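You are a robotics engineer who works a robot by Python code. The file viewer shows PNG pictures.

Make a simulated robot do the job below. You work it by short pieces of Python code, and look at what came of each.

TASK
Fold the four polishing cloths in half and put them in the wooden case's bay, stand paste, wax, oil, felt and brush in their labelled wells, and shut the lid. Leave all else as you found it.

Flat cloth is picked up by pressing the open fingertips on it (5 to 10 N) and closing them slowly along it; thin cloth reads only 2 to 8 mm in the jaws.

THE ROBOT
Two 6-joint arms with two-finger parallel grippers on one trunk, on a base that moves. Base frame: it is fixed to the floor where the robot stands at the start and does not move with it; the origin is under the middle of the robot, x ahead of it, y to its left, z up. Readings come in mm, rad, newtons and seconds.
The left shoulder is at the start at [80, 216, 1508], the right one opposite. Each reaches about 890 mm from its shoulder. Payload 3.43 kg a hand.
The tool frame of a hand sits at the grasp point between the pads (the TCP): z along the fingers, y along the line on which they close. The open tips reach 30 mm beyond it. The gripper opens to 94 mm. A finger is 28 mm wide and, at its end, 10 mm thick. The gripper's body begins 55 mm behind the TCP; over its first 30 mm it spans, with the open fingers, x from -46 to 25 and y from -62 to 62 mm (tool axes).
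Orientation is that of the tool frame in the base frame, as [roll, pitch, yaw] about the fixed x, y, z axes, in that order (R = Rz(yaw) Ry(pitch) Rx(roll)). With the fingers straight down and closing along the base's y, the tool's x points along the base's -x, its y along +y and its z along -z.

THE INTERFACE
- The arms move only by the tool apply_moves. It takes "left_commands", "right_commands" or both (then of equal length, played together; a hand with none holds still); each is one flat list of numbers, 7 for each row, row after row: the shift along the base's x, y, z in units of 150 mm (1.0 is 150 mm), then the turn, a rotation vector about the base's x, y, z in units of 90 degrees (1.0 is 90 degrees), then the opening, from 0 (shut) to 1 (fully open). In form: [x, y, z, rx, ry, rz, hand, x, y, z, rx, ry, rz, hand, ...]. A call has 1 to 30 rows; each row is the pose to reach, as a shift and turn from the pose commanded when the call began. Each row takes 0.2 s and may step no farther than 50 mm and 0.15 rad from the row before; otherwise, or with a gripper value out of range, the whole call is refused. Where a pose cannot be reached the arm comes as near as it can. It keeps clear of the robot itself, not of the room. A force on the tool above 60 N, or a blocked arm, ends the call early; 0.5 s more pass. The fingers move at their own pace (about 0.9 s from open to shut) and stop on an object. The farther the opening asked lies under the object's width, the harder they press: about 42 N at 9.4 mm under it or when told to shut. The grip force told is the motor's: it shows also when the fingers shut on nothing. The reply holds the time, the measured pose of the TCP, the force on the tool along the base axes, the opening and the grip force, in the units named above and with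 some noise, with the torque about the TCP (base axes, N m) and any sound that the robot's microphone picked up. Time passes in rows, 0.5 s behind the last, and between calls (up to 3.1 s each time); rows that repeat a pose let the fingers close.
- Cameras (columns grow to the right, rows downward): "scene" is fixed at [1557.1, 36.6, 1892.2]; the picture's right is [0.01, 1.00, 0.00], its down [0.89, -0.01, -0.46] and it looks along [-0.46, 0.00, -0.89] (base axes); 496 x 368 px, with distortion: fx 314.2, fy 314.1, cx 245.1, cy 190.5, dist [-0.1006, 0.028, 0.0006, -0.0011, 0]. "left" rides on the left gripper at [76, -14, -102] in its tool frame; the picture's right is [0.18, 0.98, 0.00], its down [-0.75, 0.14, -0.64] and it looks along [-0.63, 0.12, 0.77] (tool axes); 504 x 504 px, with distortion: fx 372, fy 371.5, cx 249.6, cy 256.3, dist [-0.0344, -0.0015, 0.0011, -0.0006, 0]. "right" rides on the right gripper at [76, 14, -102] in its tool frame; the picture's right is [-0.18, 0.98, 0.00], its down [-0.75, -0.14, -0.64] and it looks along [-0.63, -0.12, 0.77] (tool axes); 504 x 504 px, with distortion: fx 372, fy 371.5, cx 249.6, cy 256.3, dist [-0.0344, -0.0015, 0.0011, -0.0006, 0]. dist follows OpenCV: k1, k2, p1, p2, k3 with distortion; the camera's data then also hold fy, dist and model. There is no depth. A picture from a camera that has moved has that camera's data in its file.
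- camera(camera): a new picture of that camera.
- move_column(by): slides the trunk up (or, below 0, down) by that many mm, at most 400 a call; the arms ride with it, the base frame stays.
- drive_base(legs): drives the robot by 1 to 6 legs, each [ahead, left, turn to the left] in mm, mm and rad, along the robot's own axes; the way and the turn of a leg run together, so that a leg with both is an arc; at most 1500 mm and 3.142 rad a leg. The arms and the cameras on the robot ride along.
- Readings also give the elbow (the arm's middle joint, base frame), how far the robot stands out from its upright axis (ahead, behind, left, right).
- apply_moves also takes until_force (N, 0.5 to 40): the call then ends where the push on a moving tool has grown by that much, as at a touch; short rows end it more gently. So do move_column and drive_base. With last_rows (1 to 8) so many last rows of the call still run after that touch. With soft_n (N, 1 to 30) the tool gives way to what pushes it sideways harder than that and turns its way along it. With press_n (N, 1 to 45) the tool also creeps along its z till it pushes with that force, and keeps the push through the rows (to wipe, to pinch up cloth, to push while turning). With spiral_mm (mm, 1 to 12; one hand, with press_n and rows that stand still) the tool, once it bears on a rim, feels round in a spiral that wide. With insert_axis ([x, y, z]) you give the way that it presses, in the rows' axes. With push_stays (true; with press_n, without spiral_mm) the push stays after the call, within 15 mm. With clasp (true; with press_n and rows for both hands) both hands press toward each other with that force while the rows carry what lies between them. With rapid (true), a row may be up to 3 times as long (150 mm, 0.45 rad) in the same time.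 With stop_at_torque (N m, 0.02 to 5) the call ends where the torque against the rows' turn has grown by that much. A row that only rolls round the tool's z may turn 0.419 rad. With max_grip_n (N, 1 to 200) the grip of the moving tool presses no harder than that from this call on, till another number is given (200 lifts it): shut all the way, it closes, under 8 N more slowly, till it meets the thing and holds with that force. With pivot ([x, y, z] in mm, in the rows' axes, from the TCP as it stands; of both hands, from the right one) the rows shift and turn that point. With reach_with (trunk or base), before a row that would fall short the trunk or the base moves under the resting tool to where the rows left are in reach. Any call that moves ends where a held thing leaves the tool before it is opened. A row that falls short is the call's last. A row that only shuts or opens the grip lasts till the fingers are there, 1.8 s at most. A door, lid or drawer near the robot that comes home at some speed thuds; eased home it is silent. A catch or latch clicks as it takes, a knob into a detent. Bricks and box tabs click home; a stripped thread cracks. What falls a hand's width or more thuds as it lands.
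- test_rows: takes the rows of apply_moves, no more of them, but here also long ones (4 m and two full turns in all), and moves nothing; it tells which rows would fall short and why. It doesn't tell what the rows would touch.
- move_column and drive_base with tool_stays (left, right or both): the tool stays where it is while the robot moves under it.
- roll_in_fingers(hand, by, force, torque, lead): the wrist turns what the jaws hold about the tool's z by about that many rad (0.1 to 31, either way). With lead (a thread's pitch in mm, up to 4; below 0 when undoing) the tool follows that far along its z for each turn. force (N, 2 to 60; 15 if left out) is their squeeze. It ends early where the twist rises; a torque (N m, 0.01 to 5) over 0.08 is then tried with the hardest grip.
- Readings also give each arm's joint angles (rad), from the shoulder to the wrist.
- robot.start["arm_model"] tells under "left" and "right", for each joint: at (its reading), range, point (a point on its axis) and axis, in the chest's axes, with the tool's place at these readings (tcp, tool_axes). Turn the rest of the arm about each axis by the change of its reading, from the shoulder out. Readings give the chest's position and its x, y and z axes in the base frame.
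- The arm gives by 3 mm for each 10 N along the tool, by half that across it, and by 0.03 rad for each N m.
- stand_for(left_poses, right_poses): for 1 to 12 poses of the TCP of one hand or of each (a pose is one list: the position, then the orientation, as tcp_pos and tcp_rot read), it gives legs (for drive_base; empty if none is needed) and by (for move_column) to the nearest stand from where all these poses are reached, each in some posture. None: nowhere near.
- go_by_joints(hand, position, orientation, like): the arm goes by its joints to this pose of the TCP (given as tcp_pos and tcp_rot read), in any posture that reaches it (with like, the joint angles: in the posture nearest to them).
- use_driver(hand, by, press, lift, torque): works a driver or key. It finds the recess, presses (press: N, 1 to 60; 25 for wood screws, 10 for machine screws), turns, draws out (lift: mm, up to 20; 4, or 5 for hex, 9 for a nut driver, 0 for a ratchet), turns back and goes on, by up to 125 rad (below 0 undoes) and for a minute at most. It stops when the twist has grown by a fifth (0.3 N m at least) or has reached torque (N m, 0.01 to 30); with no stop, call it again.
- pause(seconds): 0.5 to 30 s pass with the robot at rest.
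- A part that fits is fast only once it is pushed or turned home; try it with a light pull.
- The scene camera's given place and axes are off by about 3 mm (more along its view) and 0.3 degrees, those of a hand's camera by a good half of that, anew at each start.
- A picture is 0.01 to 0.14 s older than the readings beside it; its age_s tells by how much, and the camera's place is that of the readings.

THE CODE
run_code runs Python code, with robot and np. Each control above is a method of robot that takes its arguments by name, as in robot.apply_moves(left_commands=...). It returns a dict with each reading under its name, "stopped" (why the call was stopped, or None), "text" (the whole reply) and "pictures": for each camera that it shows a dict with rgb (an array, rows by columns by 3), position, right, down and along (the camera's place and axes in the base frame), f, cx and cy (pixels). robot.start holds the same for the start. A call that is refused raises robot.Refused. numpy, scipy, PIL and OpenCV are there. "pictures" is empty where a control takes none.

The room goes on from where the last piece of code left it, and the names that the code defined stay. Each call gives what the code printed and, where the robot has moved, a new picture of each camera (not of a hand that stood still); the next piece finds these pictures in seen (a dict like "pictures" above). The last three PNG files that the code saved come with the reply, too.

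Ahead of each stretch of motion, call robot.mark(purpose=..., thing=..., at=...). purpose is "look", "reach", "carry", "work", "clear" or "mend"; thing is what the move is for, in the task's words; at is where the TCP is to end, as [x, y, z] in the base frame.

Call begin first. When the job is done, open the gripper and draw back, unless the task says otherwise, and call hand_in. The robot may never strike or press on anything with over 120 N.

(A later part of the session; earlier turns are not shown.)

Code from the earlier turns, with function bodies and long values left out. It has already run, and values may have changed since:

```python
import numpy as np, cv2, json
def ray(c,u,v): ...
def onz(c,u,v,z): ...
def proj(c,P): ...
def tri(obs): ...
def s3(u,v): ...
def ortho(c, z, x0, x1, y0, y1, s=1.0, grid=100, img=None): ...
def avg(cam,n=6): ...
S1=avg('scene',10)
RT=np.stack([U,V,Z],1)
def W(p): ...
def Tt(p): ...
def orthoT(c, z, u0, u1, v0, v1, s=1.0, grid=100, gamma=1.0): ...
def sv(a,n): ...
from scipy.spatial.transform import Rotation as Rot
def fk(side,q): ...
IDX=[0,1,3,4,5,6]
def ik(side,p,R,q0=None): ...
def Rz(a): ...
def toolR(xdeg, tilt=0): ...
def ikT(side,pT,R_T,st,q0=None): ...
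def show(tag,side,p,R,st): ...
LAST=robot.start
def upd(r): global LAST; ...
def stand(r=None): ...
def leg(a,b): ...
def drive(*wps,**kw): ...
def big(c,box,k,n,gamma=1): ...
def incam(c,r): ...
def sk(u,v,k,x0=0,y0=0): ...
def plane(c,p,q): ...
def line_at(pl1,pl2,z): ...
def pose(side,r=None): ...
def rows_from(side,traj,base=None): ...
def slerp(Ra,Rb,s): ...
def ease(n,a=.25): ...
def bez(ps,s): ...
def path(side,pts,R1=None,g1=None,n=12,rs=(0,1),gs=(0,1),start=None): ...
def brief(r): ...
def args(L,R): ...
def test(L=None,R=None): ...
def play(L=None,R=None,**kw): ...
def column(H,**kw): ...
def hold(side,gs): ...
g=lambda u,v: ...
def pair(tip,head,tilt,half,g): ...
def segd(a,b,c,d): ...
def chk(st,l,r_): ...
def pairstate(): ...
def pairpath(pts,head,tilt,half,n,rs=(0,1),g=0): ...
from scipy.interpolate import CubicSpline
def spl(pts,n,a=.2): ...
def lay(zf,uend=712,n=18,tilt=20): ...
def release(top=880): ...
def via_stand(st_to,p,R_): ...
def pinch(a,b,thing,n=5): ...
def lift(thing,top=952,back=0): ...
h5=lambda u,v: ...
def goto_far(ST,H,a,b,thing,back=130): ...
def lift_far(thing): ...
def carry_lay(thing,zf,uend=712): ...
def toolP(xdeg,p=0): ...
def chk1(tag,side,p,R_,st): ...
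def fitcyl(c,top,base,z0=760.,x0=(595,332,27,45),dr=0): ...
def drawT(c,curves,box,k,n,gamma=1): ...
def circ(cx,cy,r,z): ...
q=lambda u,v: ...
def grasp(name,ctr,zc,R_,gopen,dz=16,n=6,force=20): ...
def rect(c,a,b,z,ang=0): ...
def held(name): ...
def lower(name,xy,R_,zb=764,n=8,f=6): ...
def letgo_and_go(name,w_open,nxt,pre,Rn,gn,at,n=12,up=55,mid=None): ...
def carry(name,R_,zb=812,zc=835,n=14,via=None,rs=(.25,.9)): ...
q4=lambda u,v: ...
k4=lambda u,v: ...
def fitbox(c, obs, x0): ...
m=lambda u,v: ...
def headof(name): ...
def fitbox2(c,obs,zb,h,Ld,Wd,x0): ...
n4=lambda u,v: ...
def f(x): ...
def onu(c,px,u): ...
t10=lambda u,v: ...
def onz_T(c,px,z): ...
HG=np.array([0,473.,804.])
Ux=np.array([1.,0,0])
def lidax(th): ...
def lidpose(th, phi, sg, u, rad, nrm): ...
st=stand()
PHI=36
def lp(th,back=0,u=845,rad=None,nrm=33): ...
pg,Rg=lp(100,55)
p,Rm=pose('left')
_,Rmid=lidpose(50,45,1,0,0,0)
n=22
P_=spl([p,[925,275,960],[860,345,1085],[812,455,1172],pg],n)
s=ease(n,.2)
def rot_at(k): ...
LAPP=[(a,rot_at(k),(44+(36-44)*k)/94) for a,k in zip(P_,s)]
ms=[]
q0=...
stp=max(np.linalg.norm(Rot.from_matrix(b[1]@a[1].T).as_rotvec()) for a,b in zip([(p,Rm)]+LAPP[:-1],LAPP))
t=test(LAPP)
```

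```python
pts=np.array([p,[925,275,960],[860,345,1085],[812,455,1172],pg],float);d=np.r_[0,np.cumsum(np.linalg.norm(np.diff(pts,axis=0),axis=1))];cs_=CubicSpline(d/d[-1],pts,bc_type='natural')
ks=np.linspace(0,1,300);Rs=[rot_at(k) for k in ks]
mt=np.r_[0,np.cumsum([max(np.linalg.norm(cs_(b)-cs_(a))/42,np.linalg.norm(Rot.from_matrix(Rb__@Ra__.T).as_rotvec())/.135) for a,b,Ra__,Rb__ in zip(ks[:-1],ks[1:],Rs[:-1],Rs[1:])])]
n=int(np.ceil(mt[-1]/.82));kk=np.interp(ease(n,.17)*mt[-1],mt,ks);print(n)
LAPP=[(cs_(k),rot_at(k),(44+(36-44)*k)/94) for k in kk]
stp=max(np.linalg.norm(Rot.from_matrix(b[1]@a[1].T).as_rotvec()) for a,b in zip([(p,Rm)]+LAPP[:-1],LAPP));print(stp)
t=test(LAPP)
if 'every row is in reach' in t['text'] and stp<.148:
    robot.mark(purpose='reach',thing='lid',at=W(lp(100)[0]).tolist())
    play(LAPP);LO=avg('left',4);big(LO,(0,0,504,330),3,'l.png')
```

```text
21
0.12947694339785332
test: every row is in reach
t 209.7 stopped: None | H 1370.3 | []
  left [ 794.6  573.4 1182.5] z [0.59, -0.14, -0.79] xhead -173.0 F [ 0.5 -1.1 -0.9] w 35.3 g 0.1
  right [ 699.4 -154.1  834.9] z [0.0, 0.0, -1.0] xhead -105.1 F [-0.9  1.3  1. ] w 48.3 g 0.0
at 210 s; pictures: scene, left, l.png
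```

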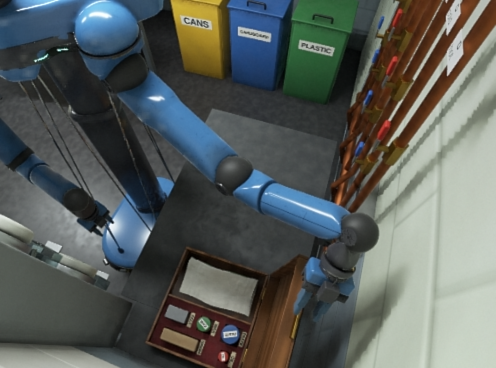

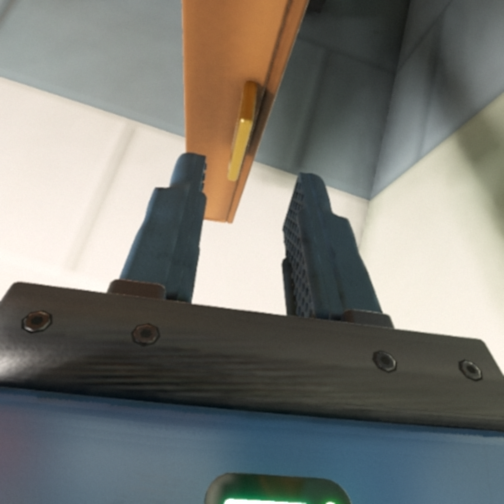

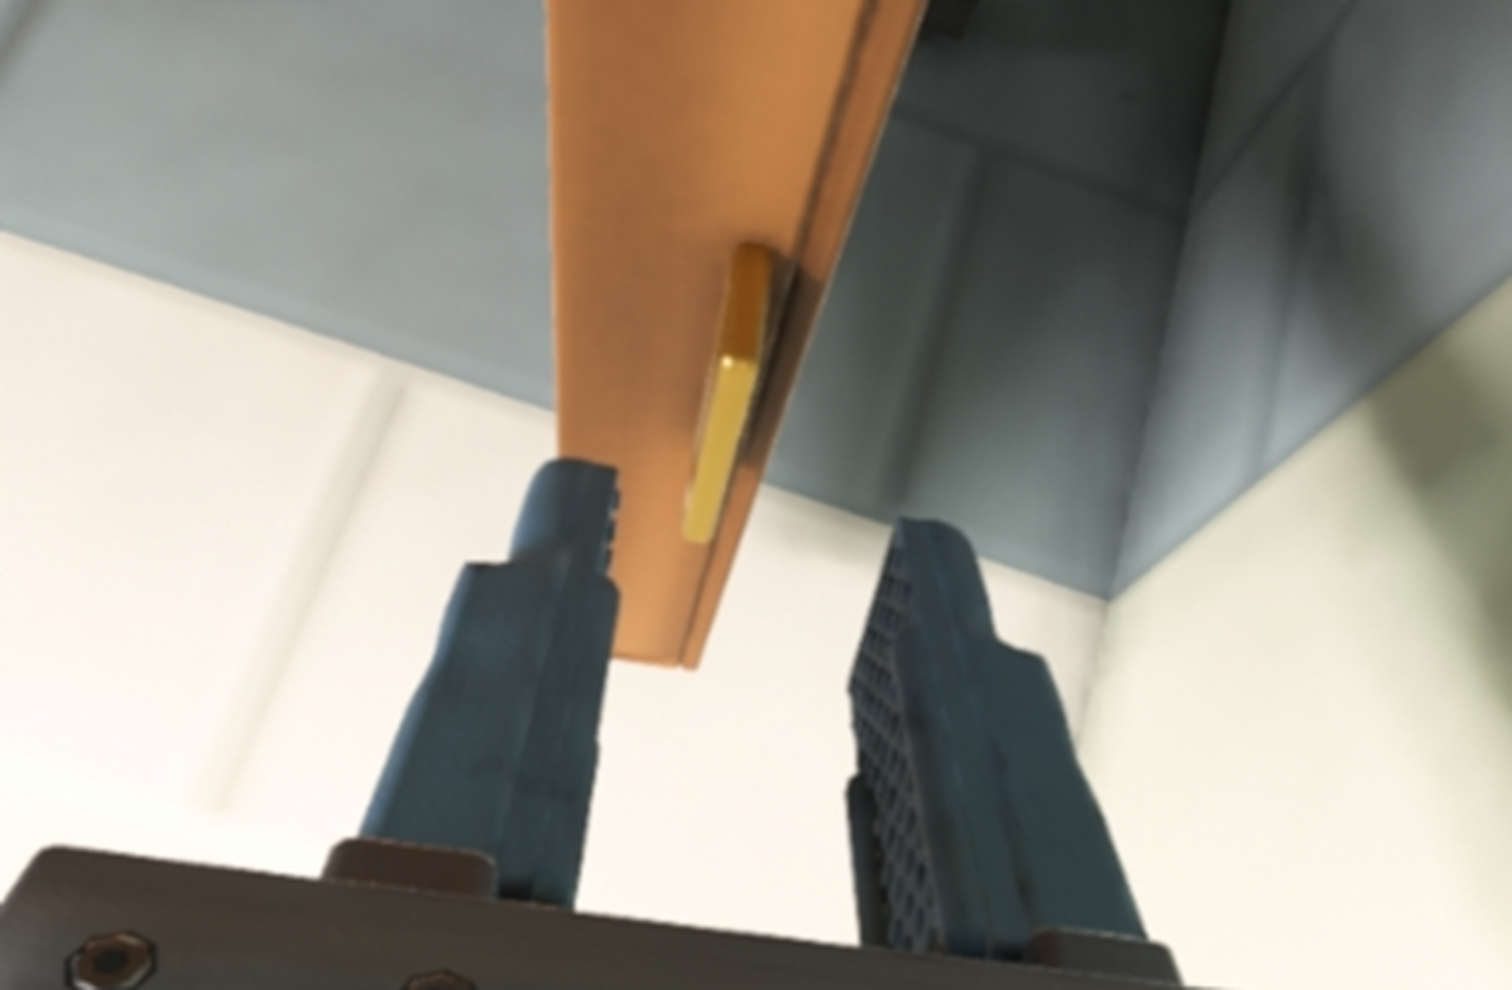

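```python
er,en=lidax(100)
def lidc(P_): d=np.array(P_)-HG;return np.array([P_[0],d@er,d@en]).round(1)
print('far outer corner',lidc(onu(LO,s3(697,668),1009.5)),lidc(onu(LO,s3(615,659),1009.5)))
def onface(c,px,rad):
    o,d=ray(c,*px);o=Tt(o);d=RT.T@d;return o+d*(rad-(o-HG)@er)/(d@er)
for rad in(310,313):
    print(rad,'rim edge',[lidc(onface(LO,s3(*px),rad)) for px in[(548,10),(557,430)]],'outer',[lidc(onface(LO,s3(*px),rad)) for px in[(922,10),(700,660)]],'lip foot',[lidc(onface(LO,s3(*px),rad)) for px in[(736,243),(772,250)]])
for u in(808,810,812): print(u,'lip top near',[lidc(onu(LO,s3(*px),u)) for px in[(722,358),(757,363)]],'far',[lidc(onu(LO,s3(*px),u+60)) for px in[(684,539),(710,543)]])
for a_,b_ in[(t10(485,668),s3(740,360)),(t10(422,942),s3(697,541))]:
    p_,e=tri([(S1,*a_),(LO,*b_)]);print(lidc(Tt(p_)),e)
```

```text
far outer corner [1009.5  311.4   39.5] [1009.5  312.5   13.5]
310 rim edge [array([782.2, 310. ,  -1.9]), array([880.3, 310. ,  -2.6])] outer [array([771.6, 310. ,  41.5]), array([1005.4,  310. ,   39.8])] lip foot [array([816.2, 310. ,  25.7]), array([816.2, 310. ,  31.3])]
313 rim edge [array([779.4, 313. ,  -1.3]), array([875., 313.,  -2.])] outer [array([769.1, 313. ,  40.9]), array([996.9, 313. ,  39.3])] lip foot [array([812.6, 313. ,  25.5]), array([812.6, 313. ,  31. ])]
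808 lip top near [array([808. , 335.8,  25.5]), array([808. , 335.6,  30.4])] far [array([868. , 335.2,  25.5]), array([868. , 335.2,  30.5])]
810 lip top near [array([810. , 334.5,  25.6]), array([810. , 334.3,  30.6])] far [array([870. , 334.3,  25.6]), array([870. , 334.2,  30.6])]
812 lip top near [array([812. , 333.1,  25.7]), array([812. , 332.9,  30.7])] far [array([872. , 333.3,  25.7]), array([872. , 333.3,  30.8])]
[812.8 332.3  28.3] [0.1, 0.1]
[874.8 332.2  29. ] [0.7, 0.7]
at 210 s; pictures: none, as the robot has not moved
```

```python
pgr,Rgr=lp(100,0,u=846,rad=324.5,nrm=28.1)
L=path('left',[pgr-30*Rgr[:,2],pgr],Rgr,22/94,n=7,rs=(0,.5),gs=(.2,1))+[(pgr,Rgr,22/94),(pgr,Rgr,0.),(pgr,Rgr,0.)]
t=test(L)
if 'every row is in reach' in t['text']: r=play(L,max_grip_n=12)
LP=avg('left',3);big(LP,(130,60,380,320),4,'l.png')
```

```text
test: every row is in reach
t 213.3 stopped: None | H 1370.3 | []
  left [ 828.8  561.9 1142.8] z [0.58, -0.14, -0.8] xhead -172.9 F [ 0.3  0.7 -0.2] w 6.1 g 13.1
  right [ 699.3 -153.7  834.9] z [0.0, 0.0, -1.0] xhead -105.1 F [-0.9  1.3  1.1] w 48.3 g 0.1
at 213 s; pictures: scene, left, l.png
```

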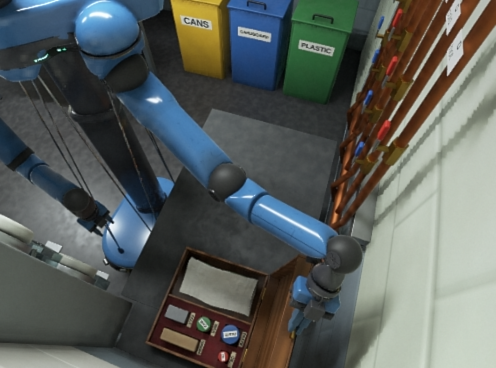

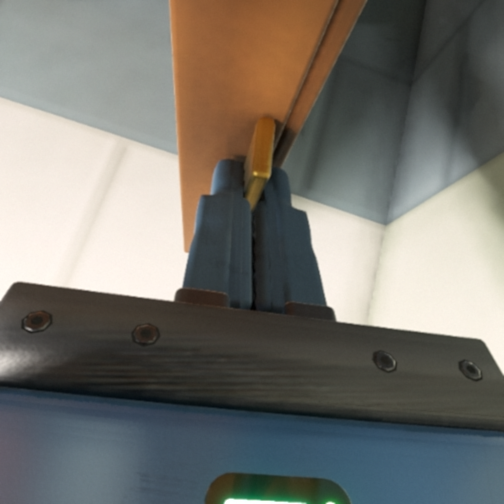

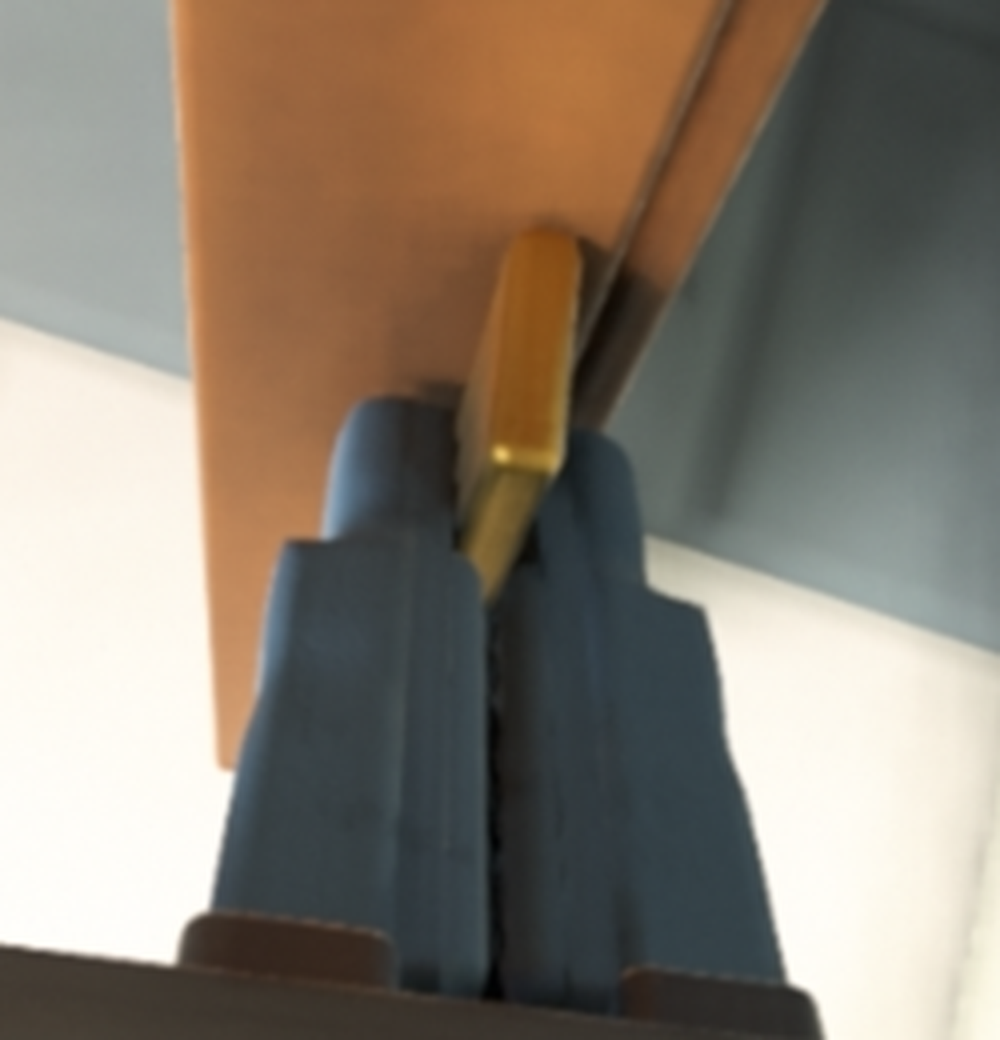

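```python
SF=avg('scene',5);big(SF,(135,235,310,368),7,'s.png',.8)
pg0,Rg0=pose('left')
def arc(d):
    Q=Rot.from_rotvec([np.radians(d),0,0]).as_matrix();return HG+Q@(pg0-HG),Q@Rg0,0.
print(arc(99.7)[0],arc(99.7)[1].round(2))
robot.mark(purpose='work',thing='lid',at=W(arc(99.7)[0]).tolist())
L=[arc(96*s) for s in ease(28,.22)]
t=test(L)
if 'every row is in reach' in t['text']: r=play(L);print(r['text'])
```

```text
[828.8 124.1 834.5] [[-0.8 -0.   0.6]
 [ 0.6  0.   0.8]
 [-0.   1.  -0. ]]
test: every row is in reach
t 219.2 stopped: None | H 1370.3 | []
  left [827.2 125.4 855.9] z [0.59, 0.81, -0.05] xhead 144.0 F [-1.5 -0.9 -3. ] w 6.1 g 13.2
  right [ 698.9 -154.1  835.1] z [0.0, 0.0, -1.0] xhead -105.1 F [-0.9  1.3  1.1] w 48.3 g 0.0
time_s: 219.2
left_tcp_pos: [1351.7, -254.4, 855.9]
left_tcp_rot: [1.623, 0.037, 2.187]
left_wrist_force: [-1.7, -0.4, -3.0]
left_torque: [0.7, -0.46, 0.57]
left_gripper_width: 6.1
left_finger_force: 13.2
left_joint angles: [-0.611, -0.187, 0.0, 1.417, -1.679, -1.126, 0.389]
left_elbow: [933.0, -235.0, 1008.0]
right_tcp_pos: [1140.6, -478.0, 835.1]
right_tcp_rot: [-3.138, 0.005, -2.161]
right_wrist_force: [-0.4, 1.5, 1.1]
right_torque: [-0.39, -0.1, 0.09]
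right_gripper_width: 48.3
right_finger_force: 0.0
right_joint angles: [-0.876, -0.321, 0.0, 2.087, -0.003, -1.761, 0.003]
right_elbow: [964.0, -744.0, 1015.0]
left joints allow a turn about the tool's z of: [3.316, -2.618]
trunk travel left (down, up): [-702.0, 138.0]
robot x, y, heading: [904.7, -474.6, 0.105]
stands out: [500.0, 390.0, 370.0, 370.0]
chest position: [903.9, -472.3, 1370.3]
chest axes: [[0.994, 0.1091, 0.0005], [-0.1091, 0.994, -0.0004], [-0.0005, 0.0003, 1.0]]
at 219 s; pictures: scene, left, s.png
```

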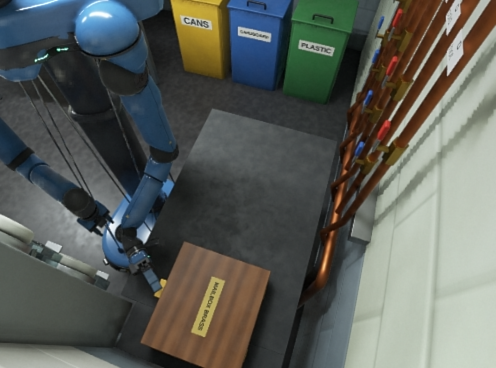

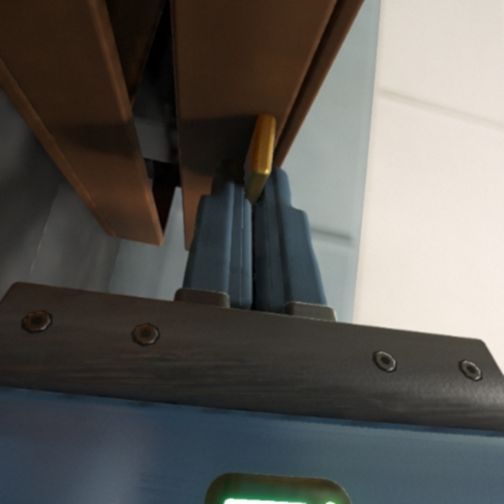

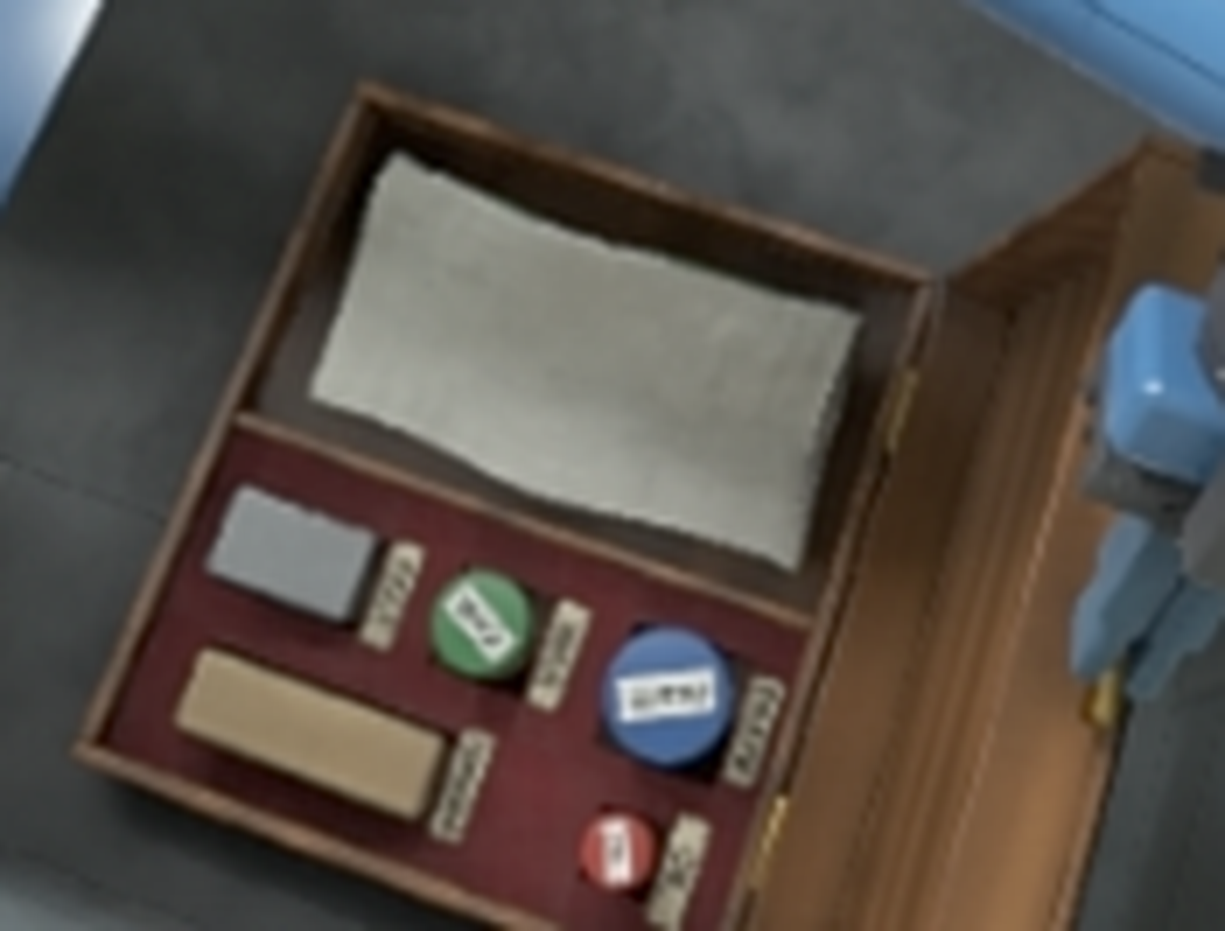

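```python
L=[arc(d) for d in(96.8,97.6,98.4,99.0,99.5,100.0,100.5)]
r=upd(robot.apply_moves(left_commands=rows_from('left',L,base=arc(96)[:2]),until_force=8));brief(r);print(r['text'][:300])
LQ=avg('left',4);big(LQ,(0,0,400,300),3,'l.png',.6)
```

```text
t 221.0 stopped: stopped in row 7 (left hand): the force on the tool changed by as much as was asked; the commanded pose now lies on the row's line, as far along as the tool got | H 1370.3 | []
  left [827.2 123.1 836.4] z [0.59, 0.81, -0.0] xhead 143.7 F [0.2 0.1 1.9] w 6.1 g 13.7
  right [ 699.1 -154.   834.9] z [0.0, 0.0, -1.0] xhead -105.1 F [-1.   0.3  1.3] w 48.3 g 0.1
time_s: 221.0
left_tcp_pos: [1351.0, -256.6, 836.4]
left_tcp_rot: [1.571, 0.0, 2.182]
left_wrist_force: [0.2, 0.0, 1.9]
left_torque: [0.77, -0.48, 0.48]
left_gripper_width: 6.1
left_finger_force: 13.7
left_joint angles: [-0.62, -0.143, 0.0, 1.269, -1.775, -1.169, 0.487]
left_elbow: [947.0, -242.0, 1
at 221 s; pictures: scene, left, l.png
```

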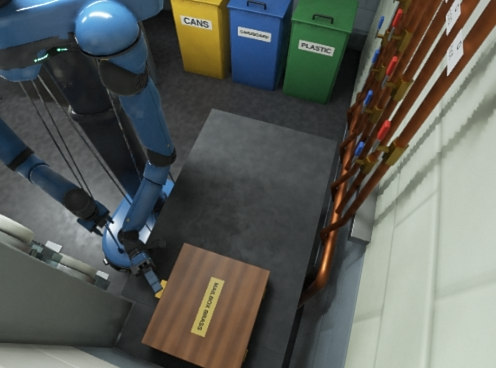

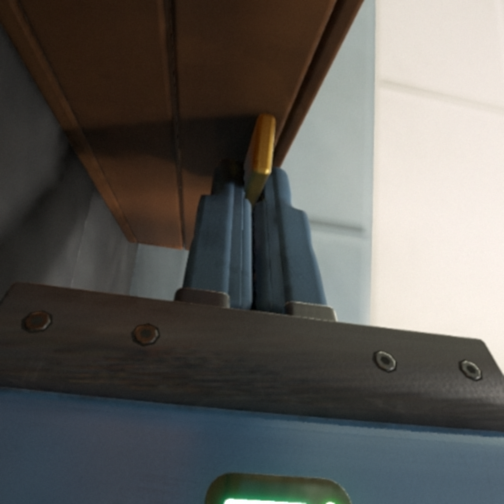

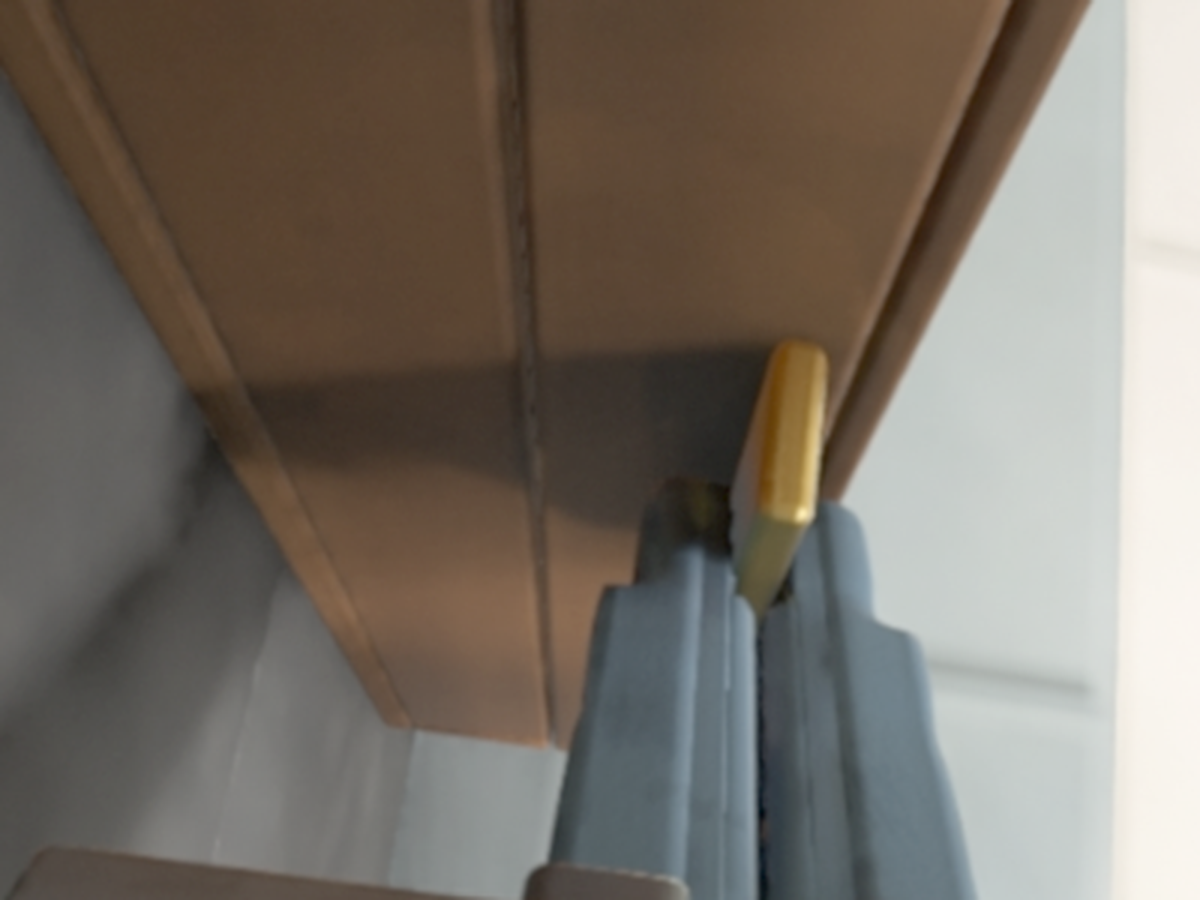

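```python
p,Rm=pose('left');z=Rm[:,2]
end=np.array([715,70,925.])
robot.mark(purpose='clear',thing='lid',at=W(end).tolist())
_,Re=lidpose(12,45,1,0,0,0)
L=[(p,Rm,22/94)]*2
n=9;P_=spl([p,p-32*z,[765,82,872],end],n,.3)
for a,k in zip(P_,ease(n,.3)):
    w=float(np.clip((k-.3)/.7,0,1));L.append((a,slerp(Rm,Re,w),(22+58*w)/94))
t=test(L)
if 'every row is in reach' in t['text']: r=play(L)
SE=avg('scene',6);big(SE,(0,0,496,368),3,'s.png',.8)
sv(orthoT(SE,846,600,1080,80,560,2,grid=50),'o.png')
```

```text
test: every row is in reach
t 224.8 stopped: None | H 1370.3 | []
  left [716.7  70.4 924.5] z [0.7, 0.7, -0.14] xhead 136.0 F [ 2.4 -2.4 -2.7] w 80.6 g 0.0
  right [ 699.3 -154.1  835. ] z [0.0, 0.0, -1.0] xhead -105.1 F [-0.9  0.2  1.3] w 48.3 g 0.0
at 225 s; pictures: scene, left, s.png, o.png
```

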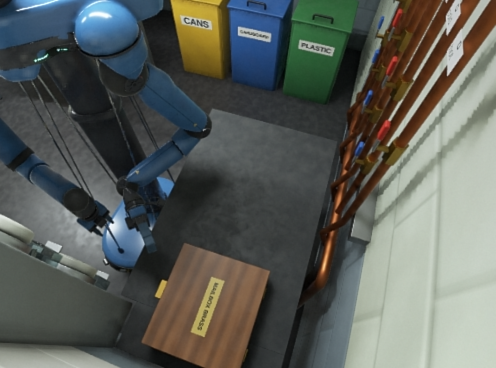

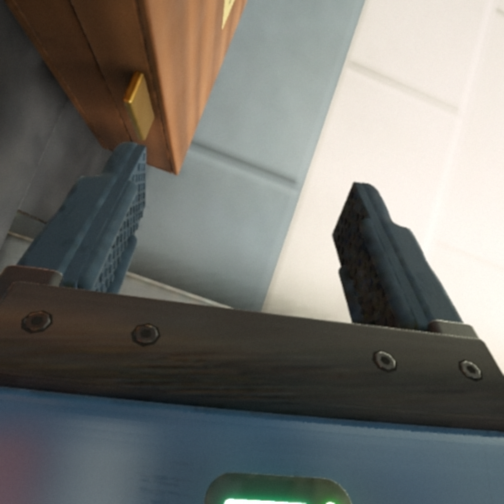

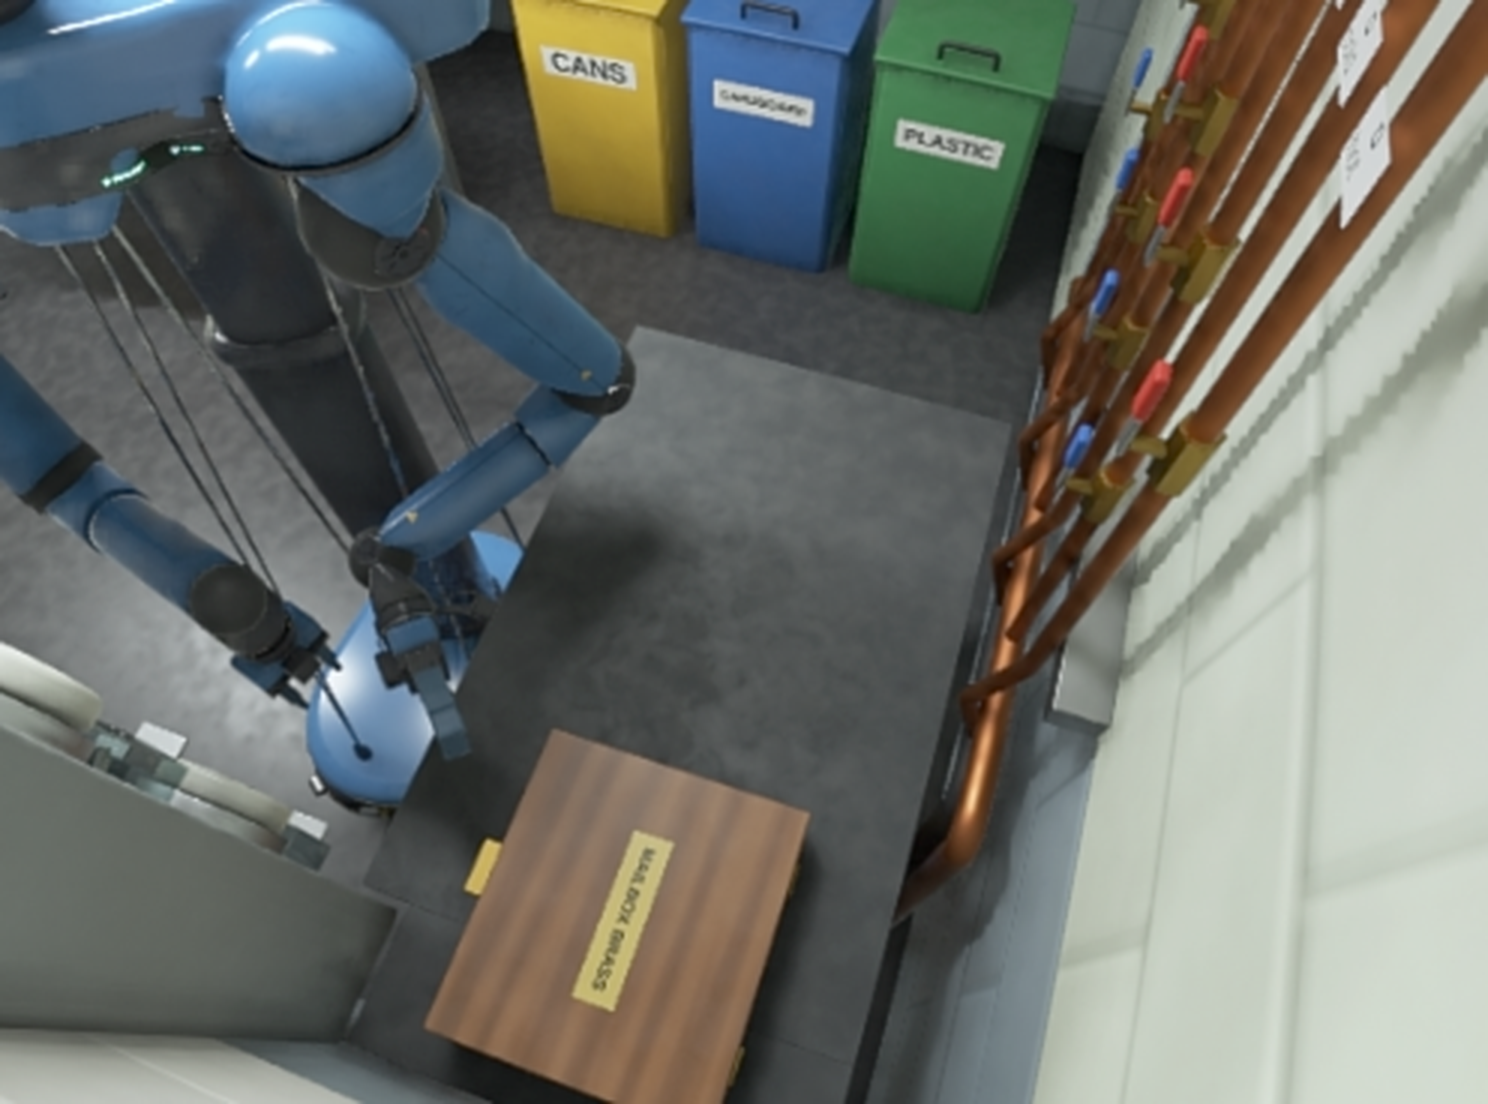

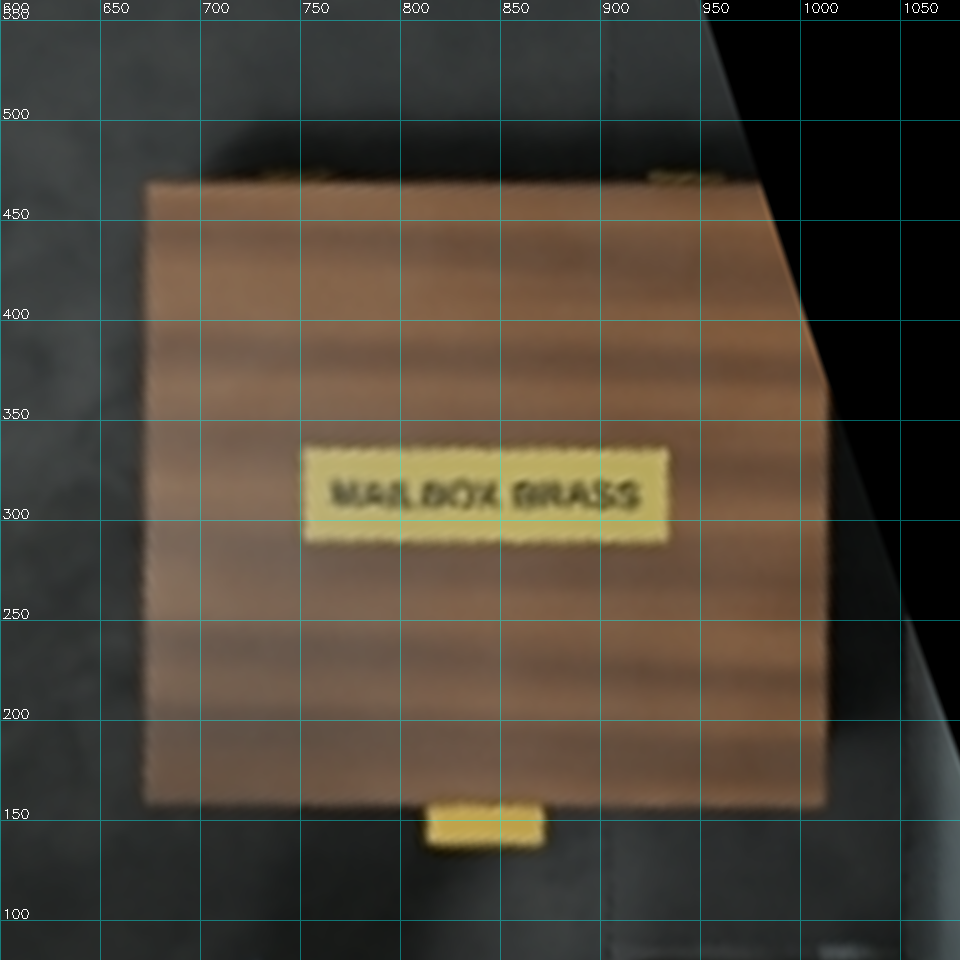

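Request:
hand_in()

```text
Handed in.
```

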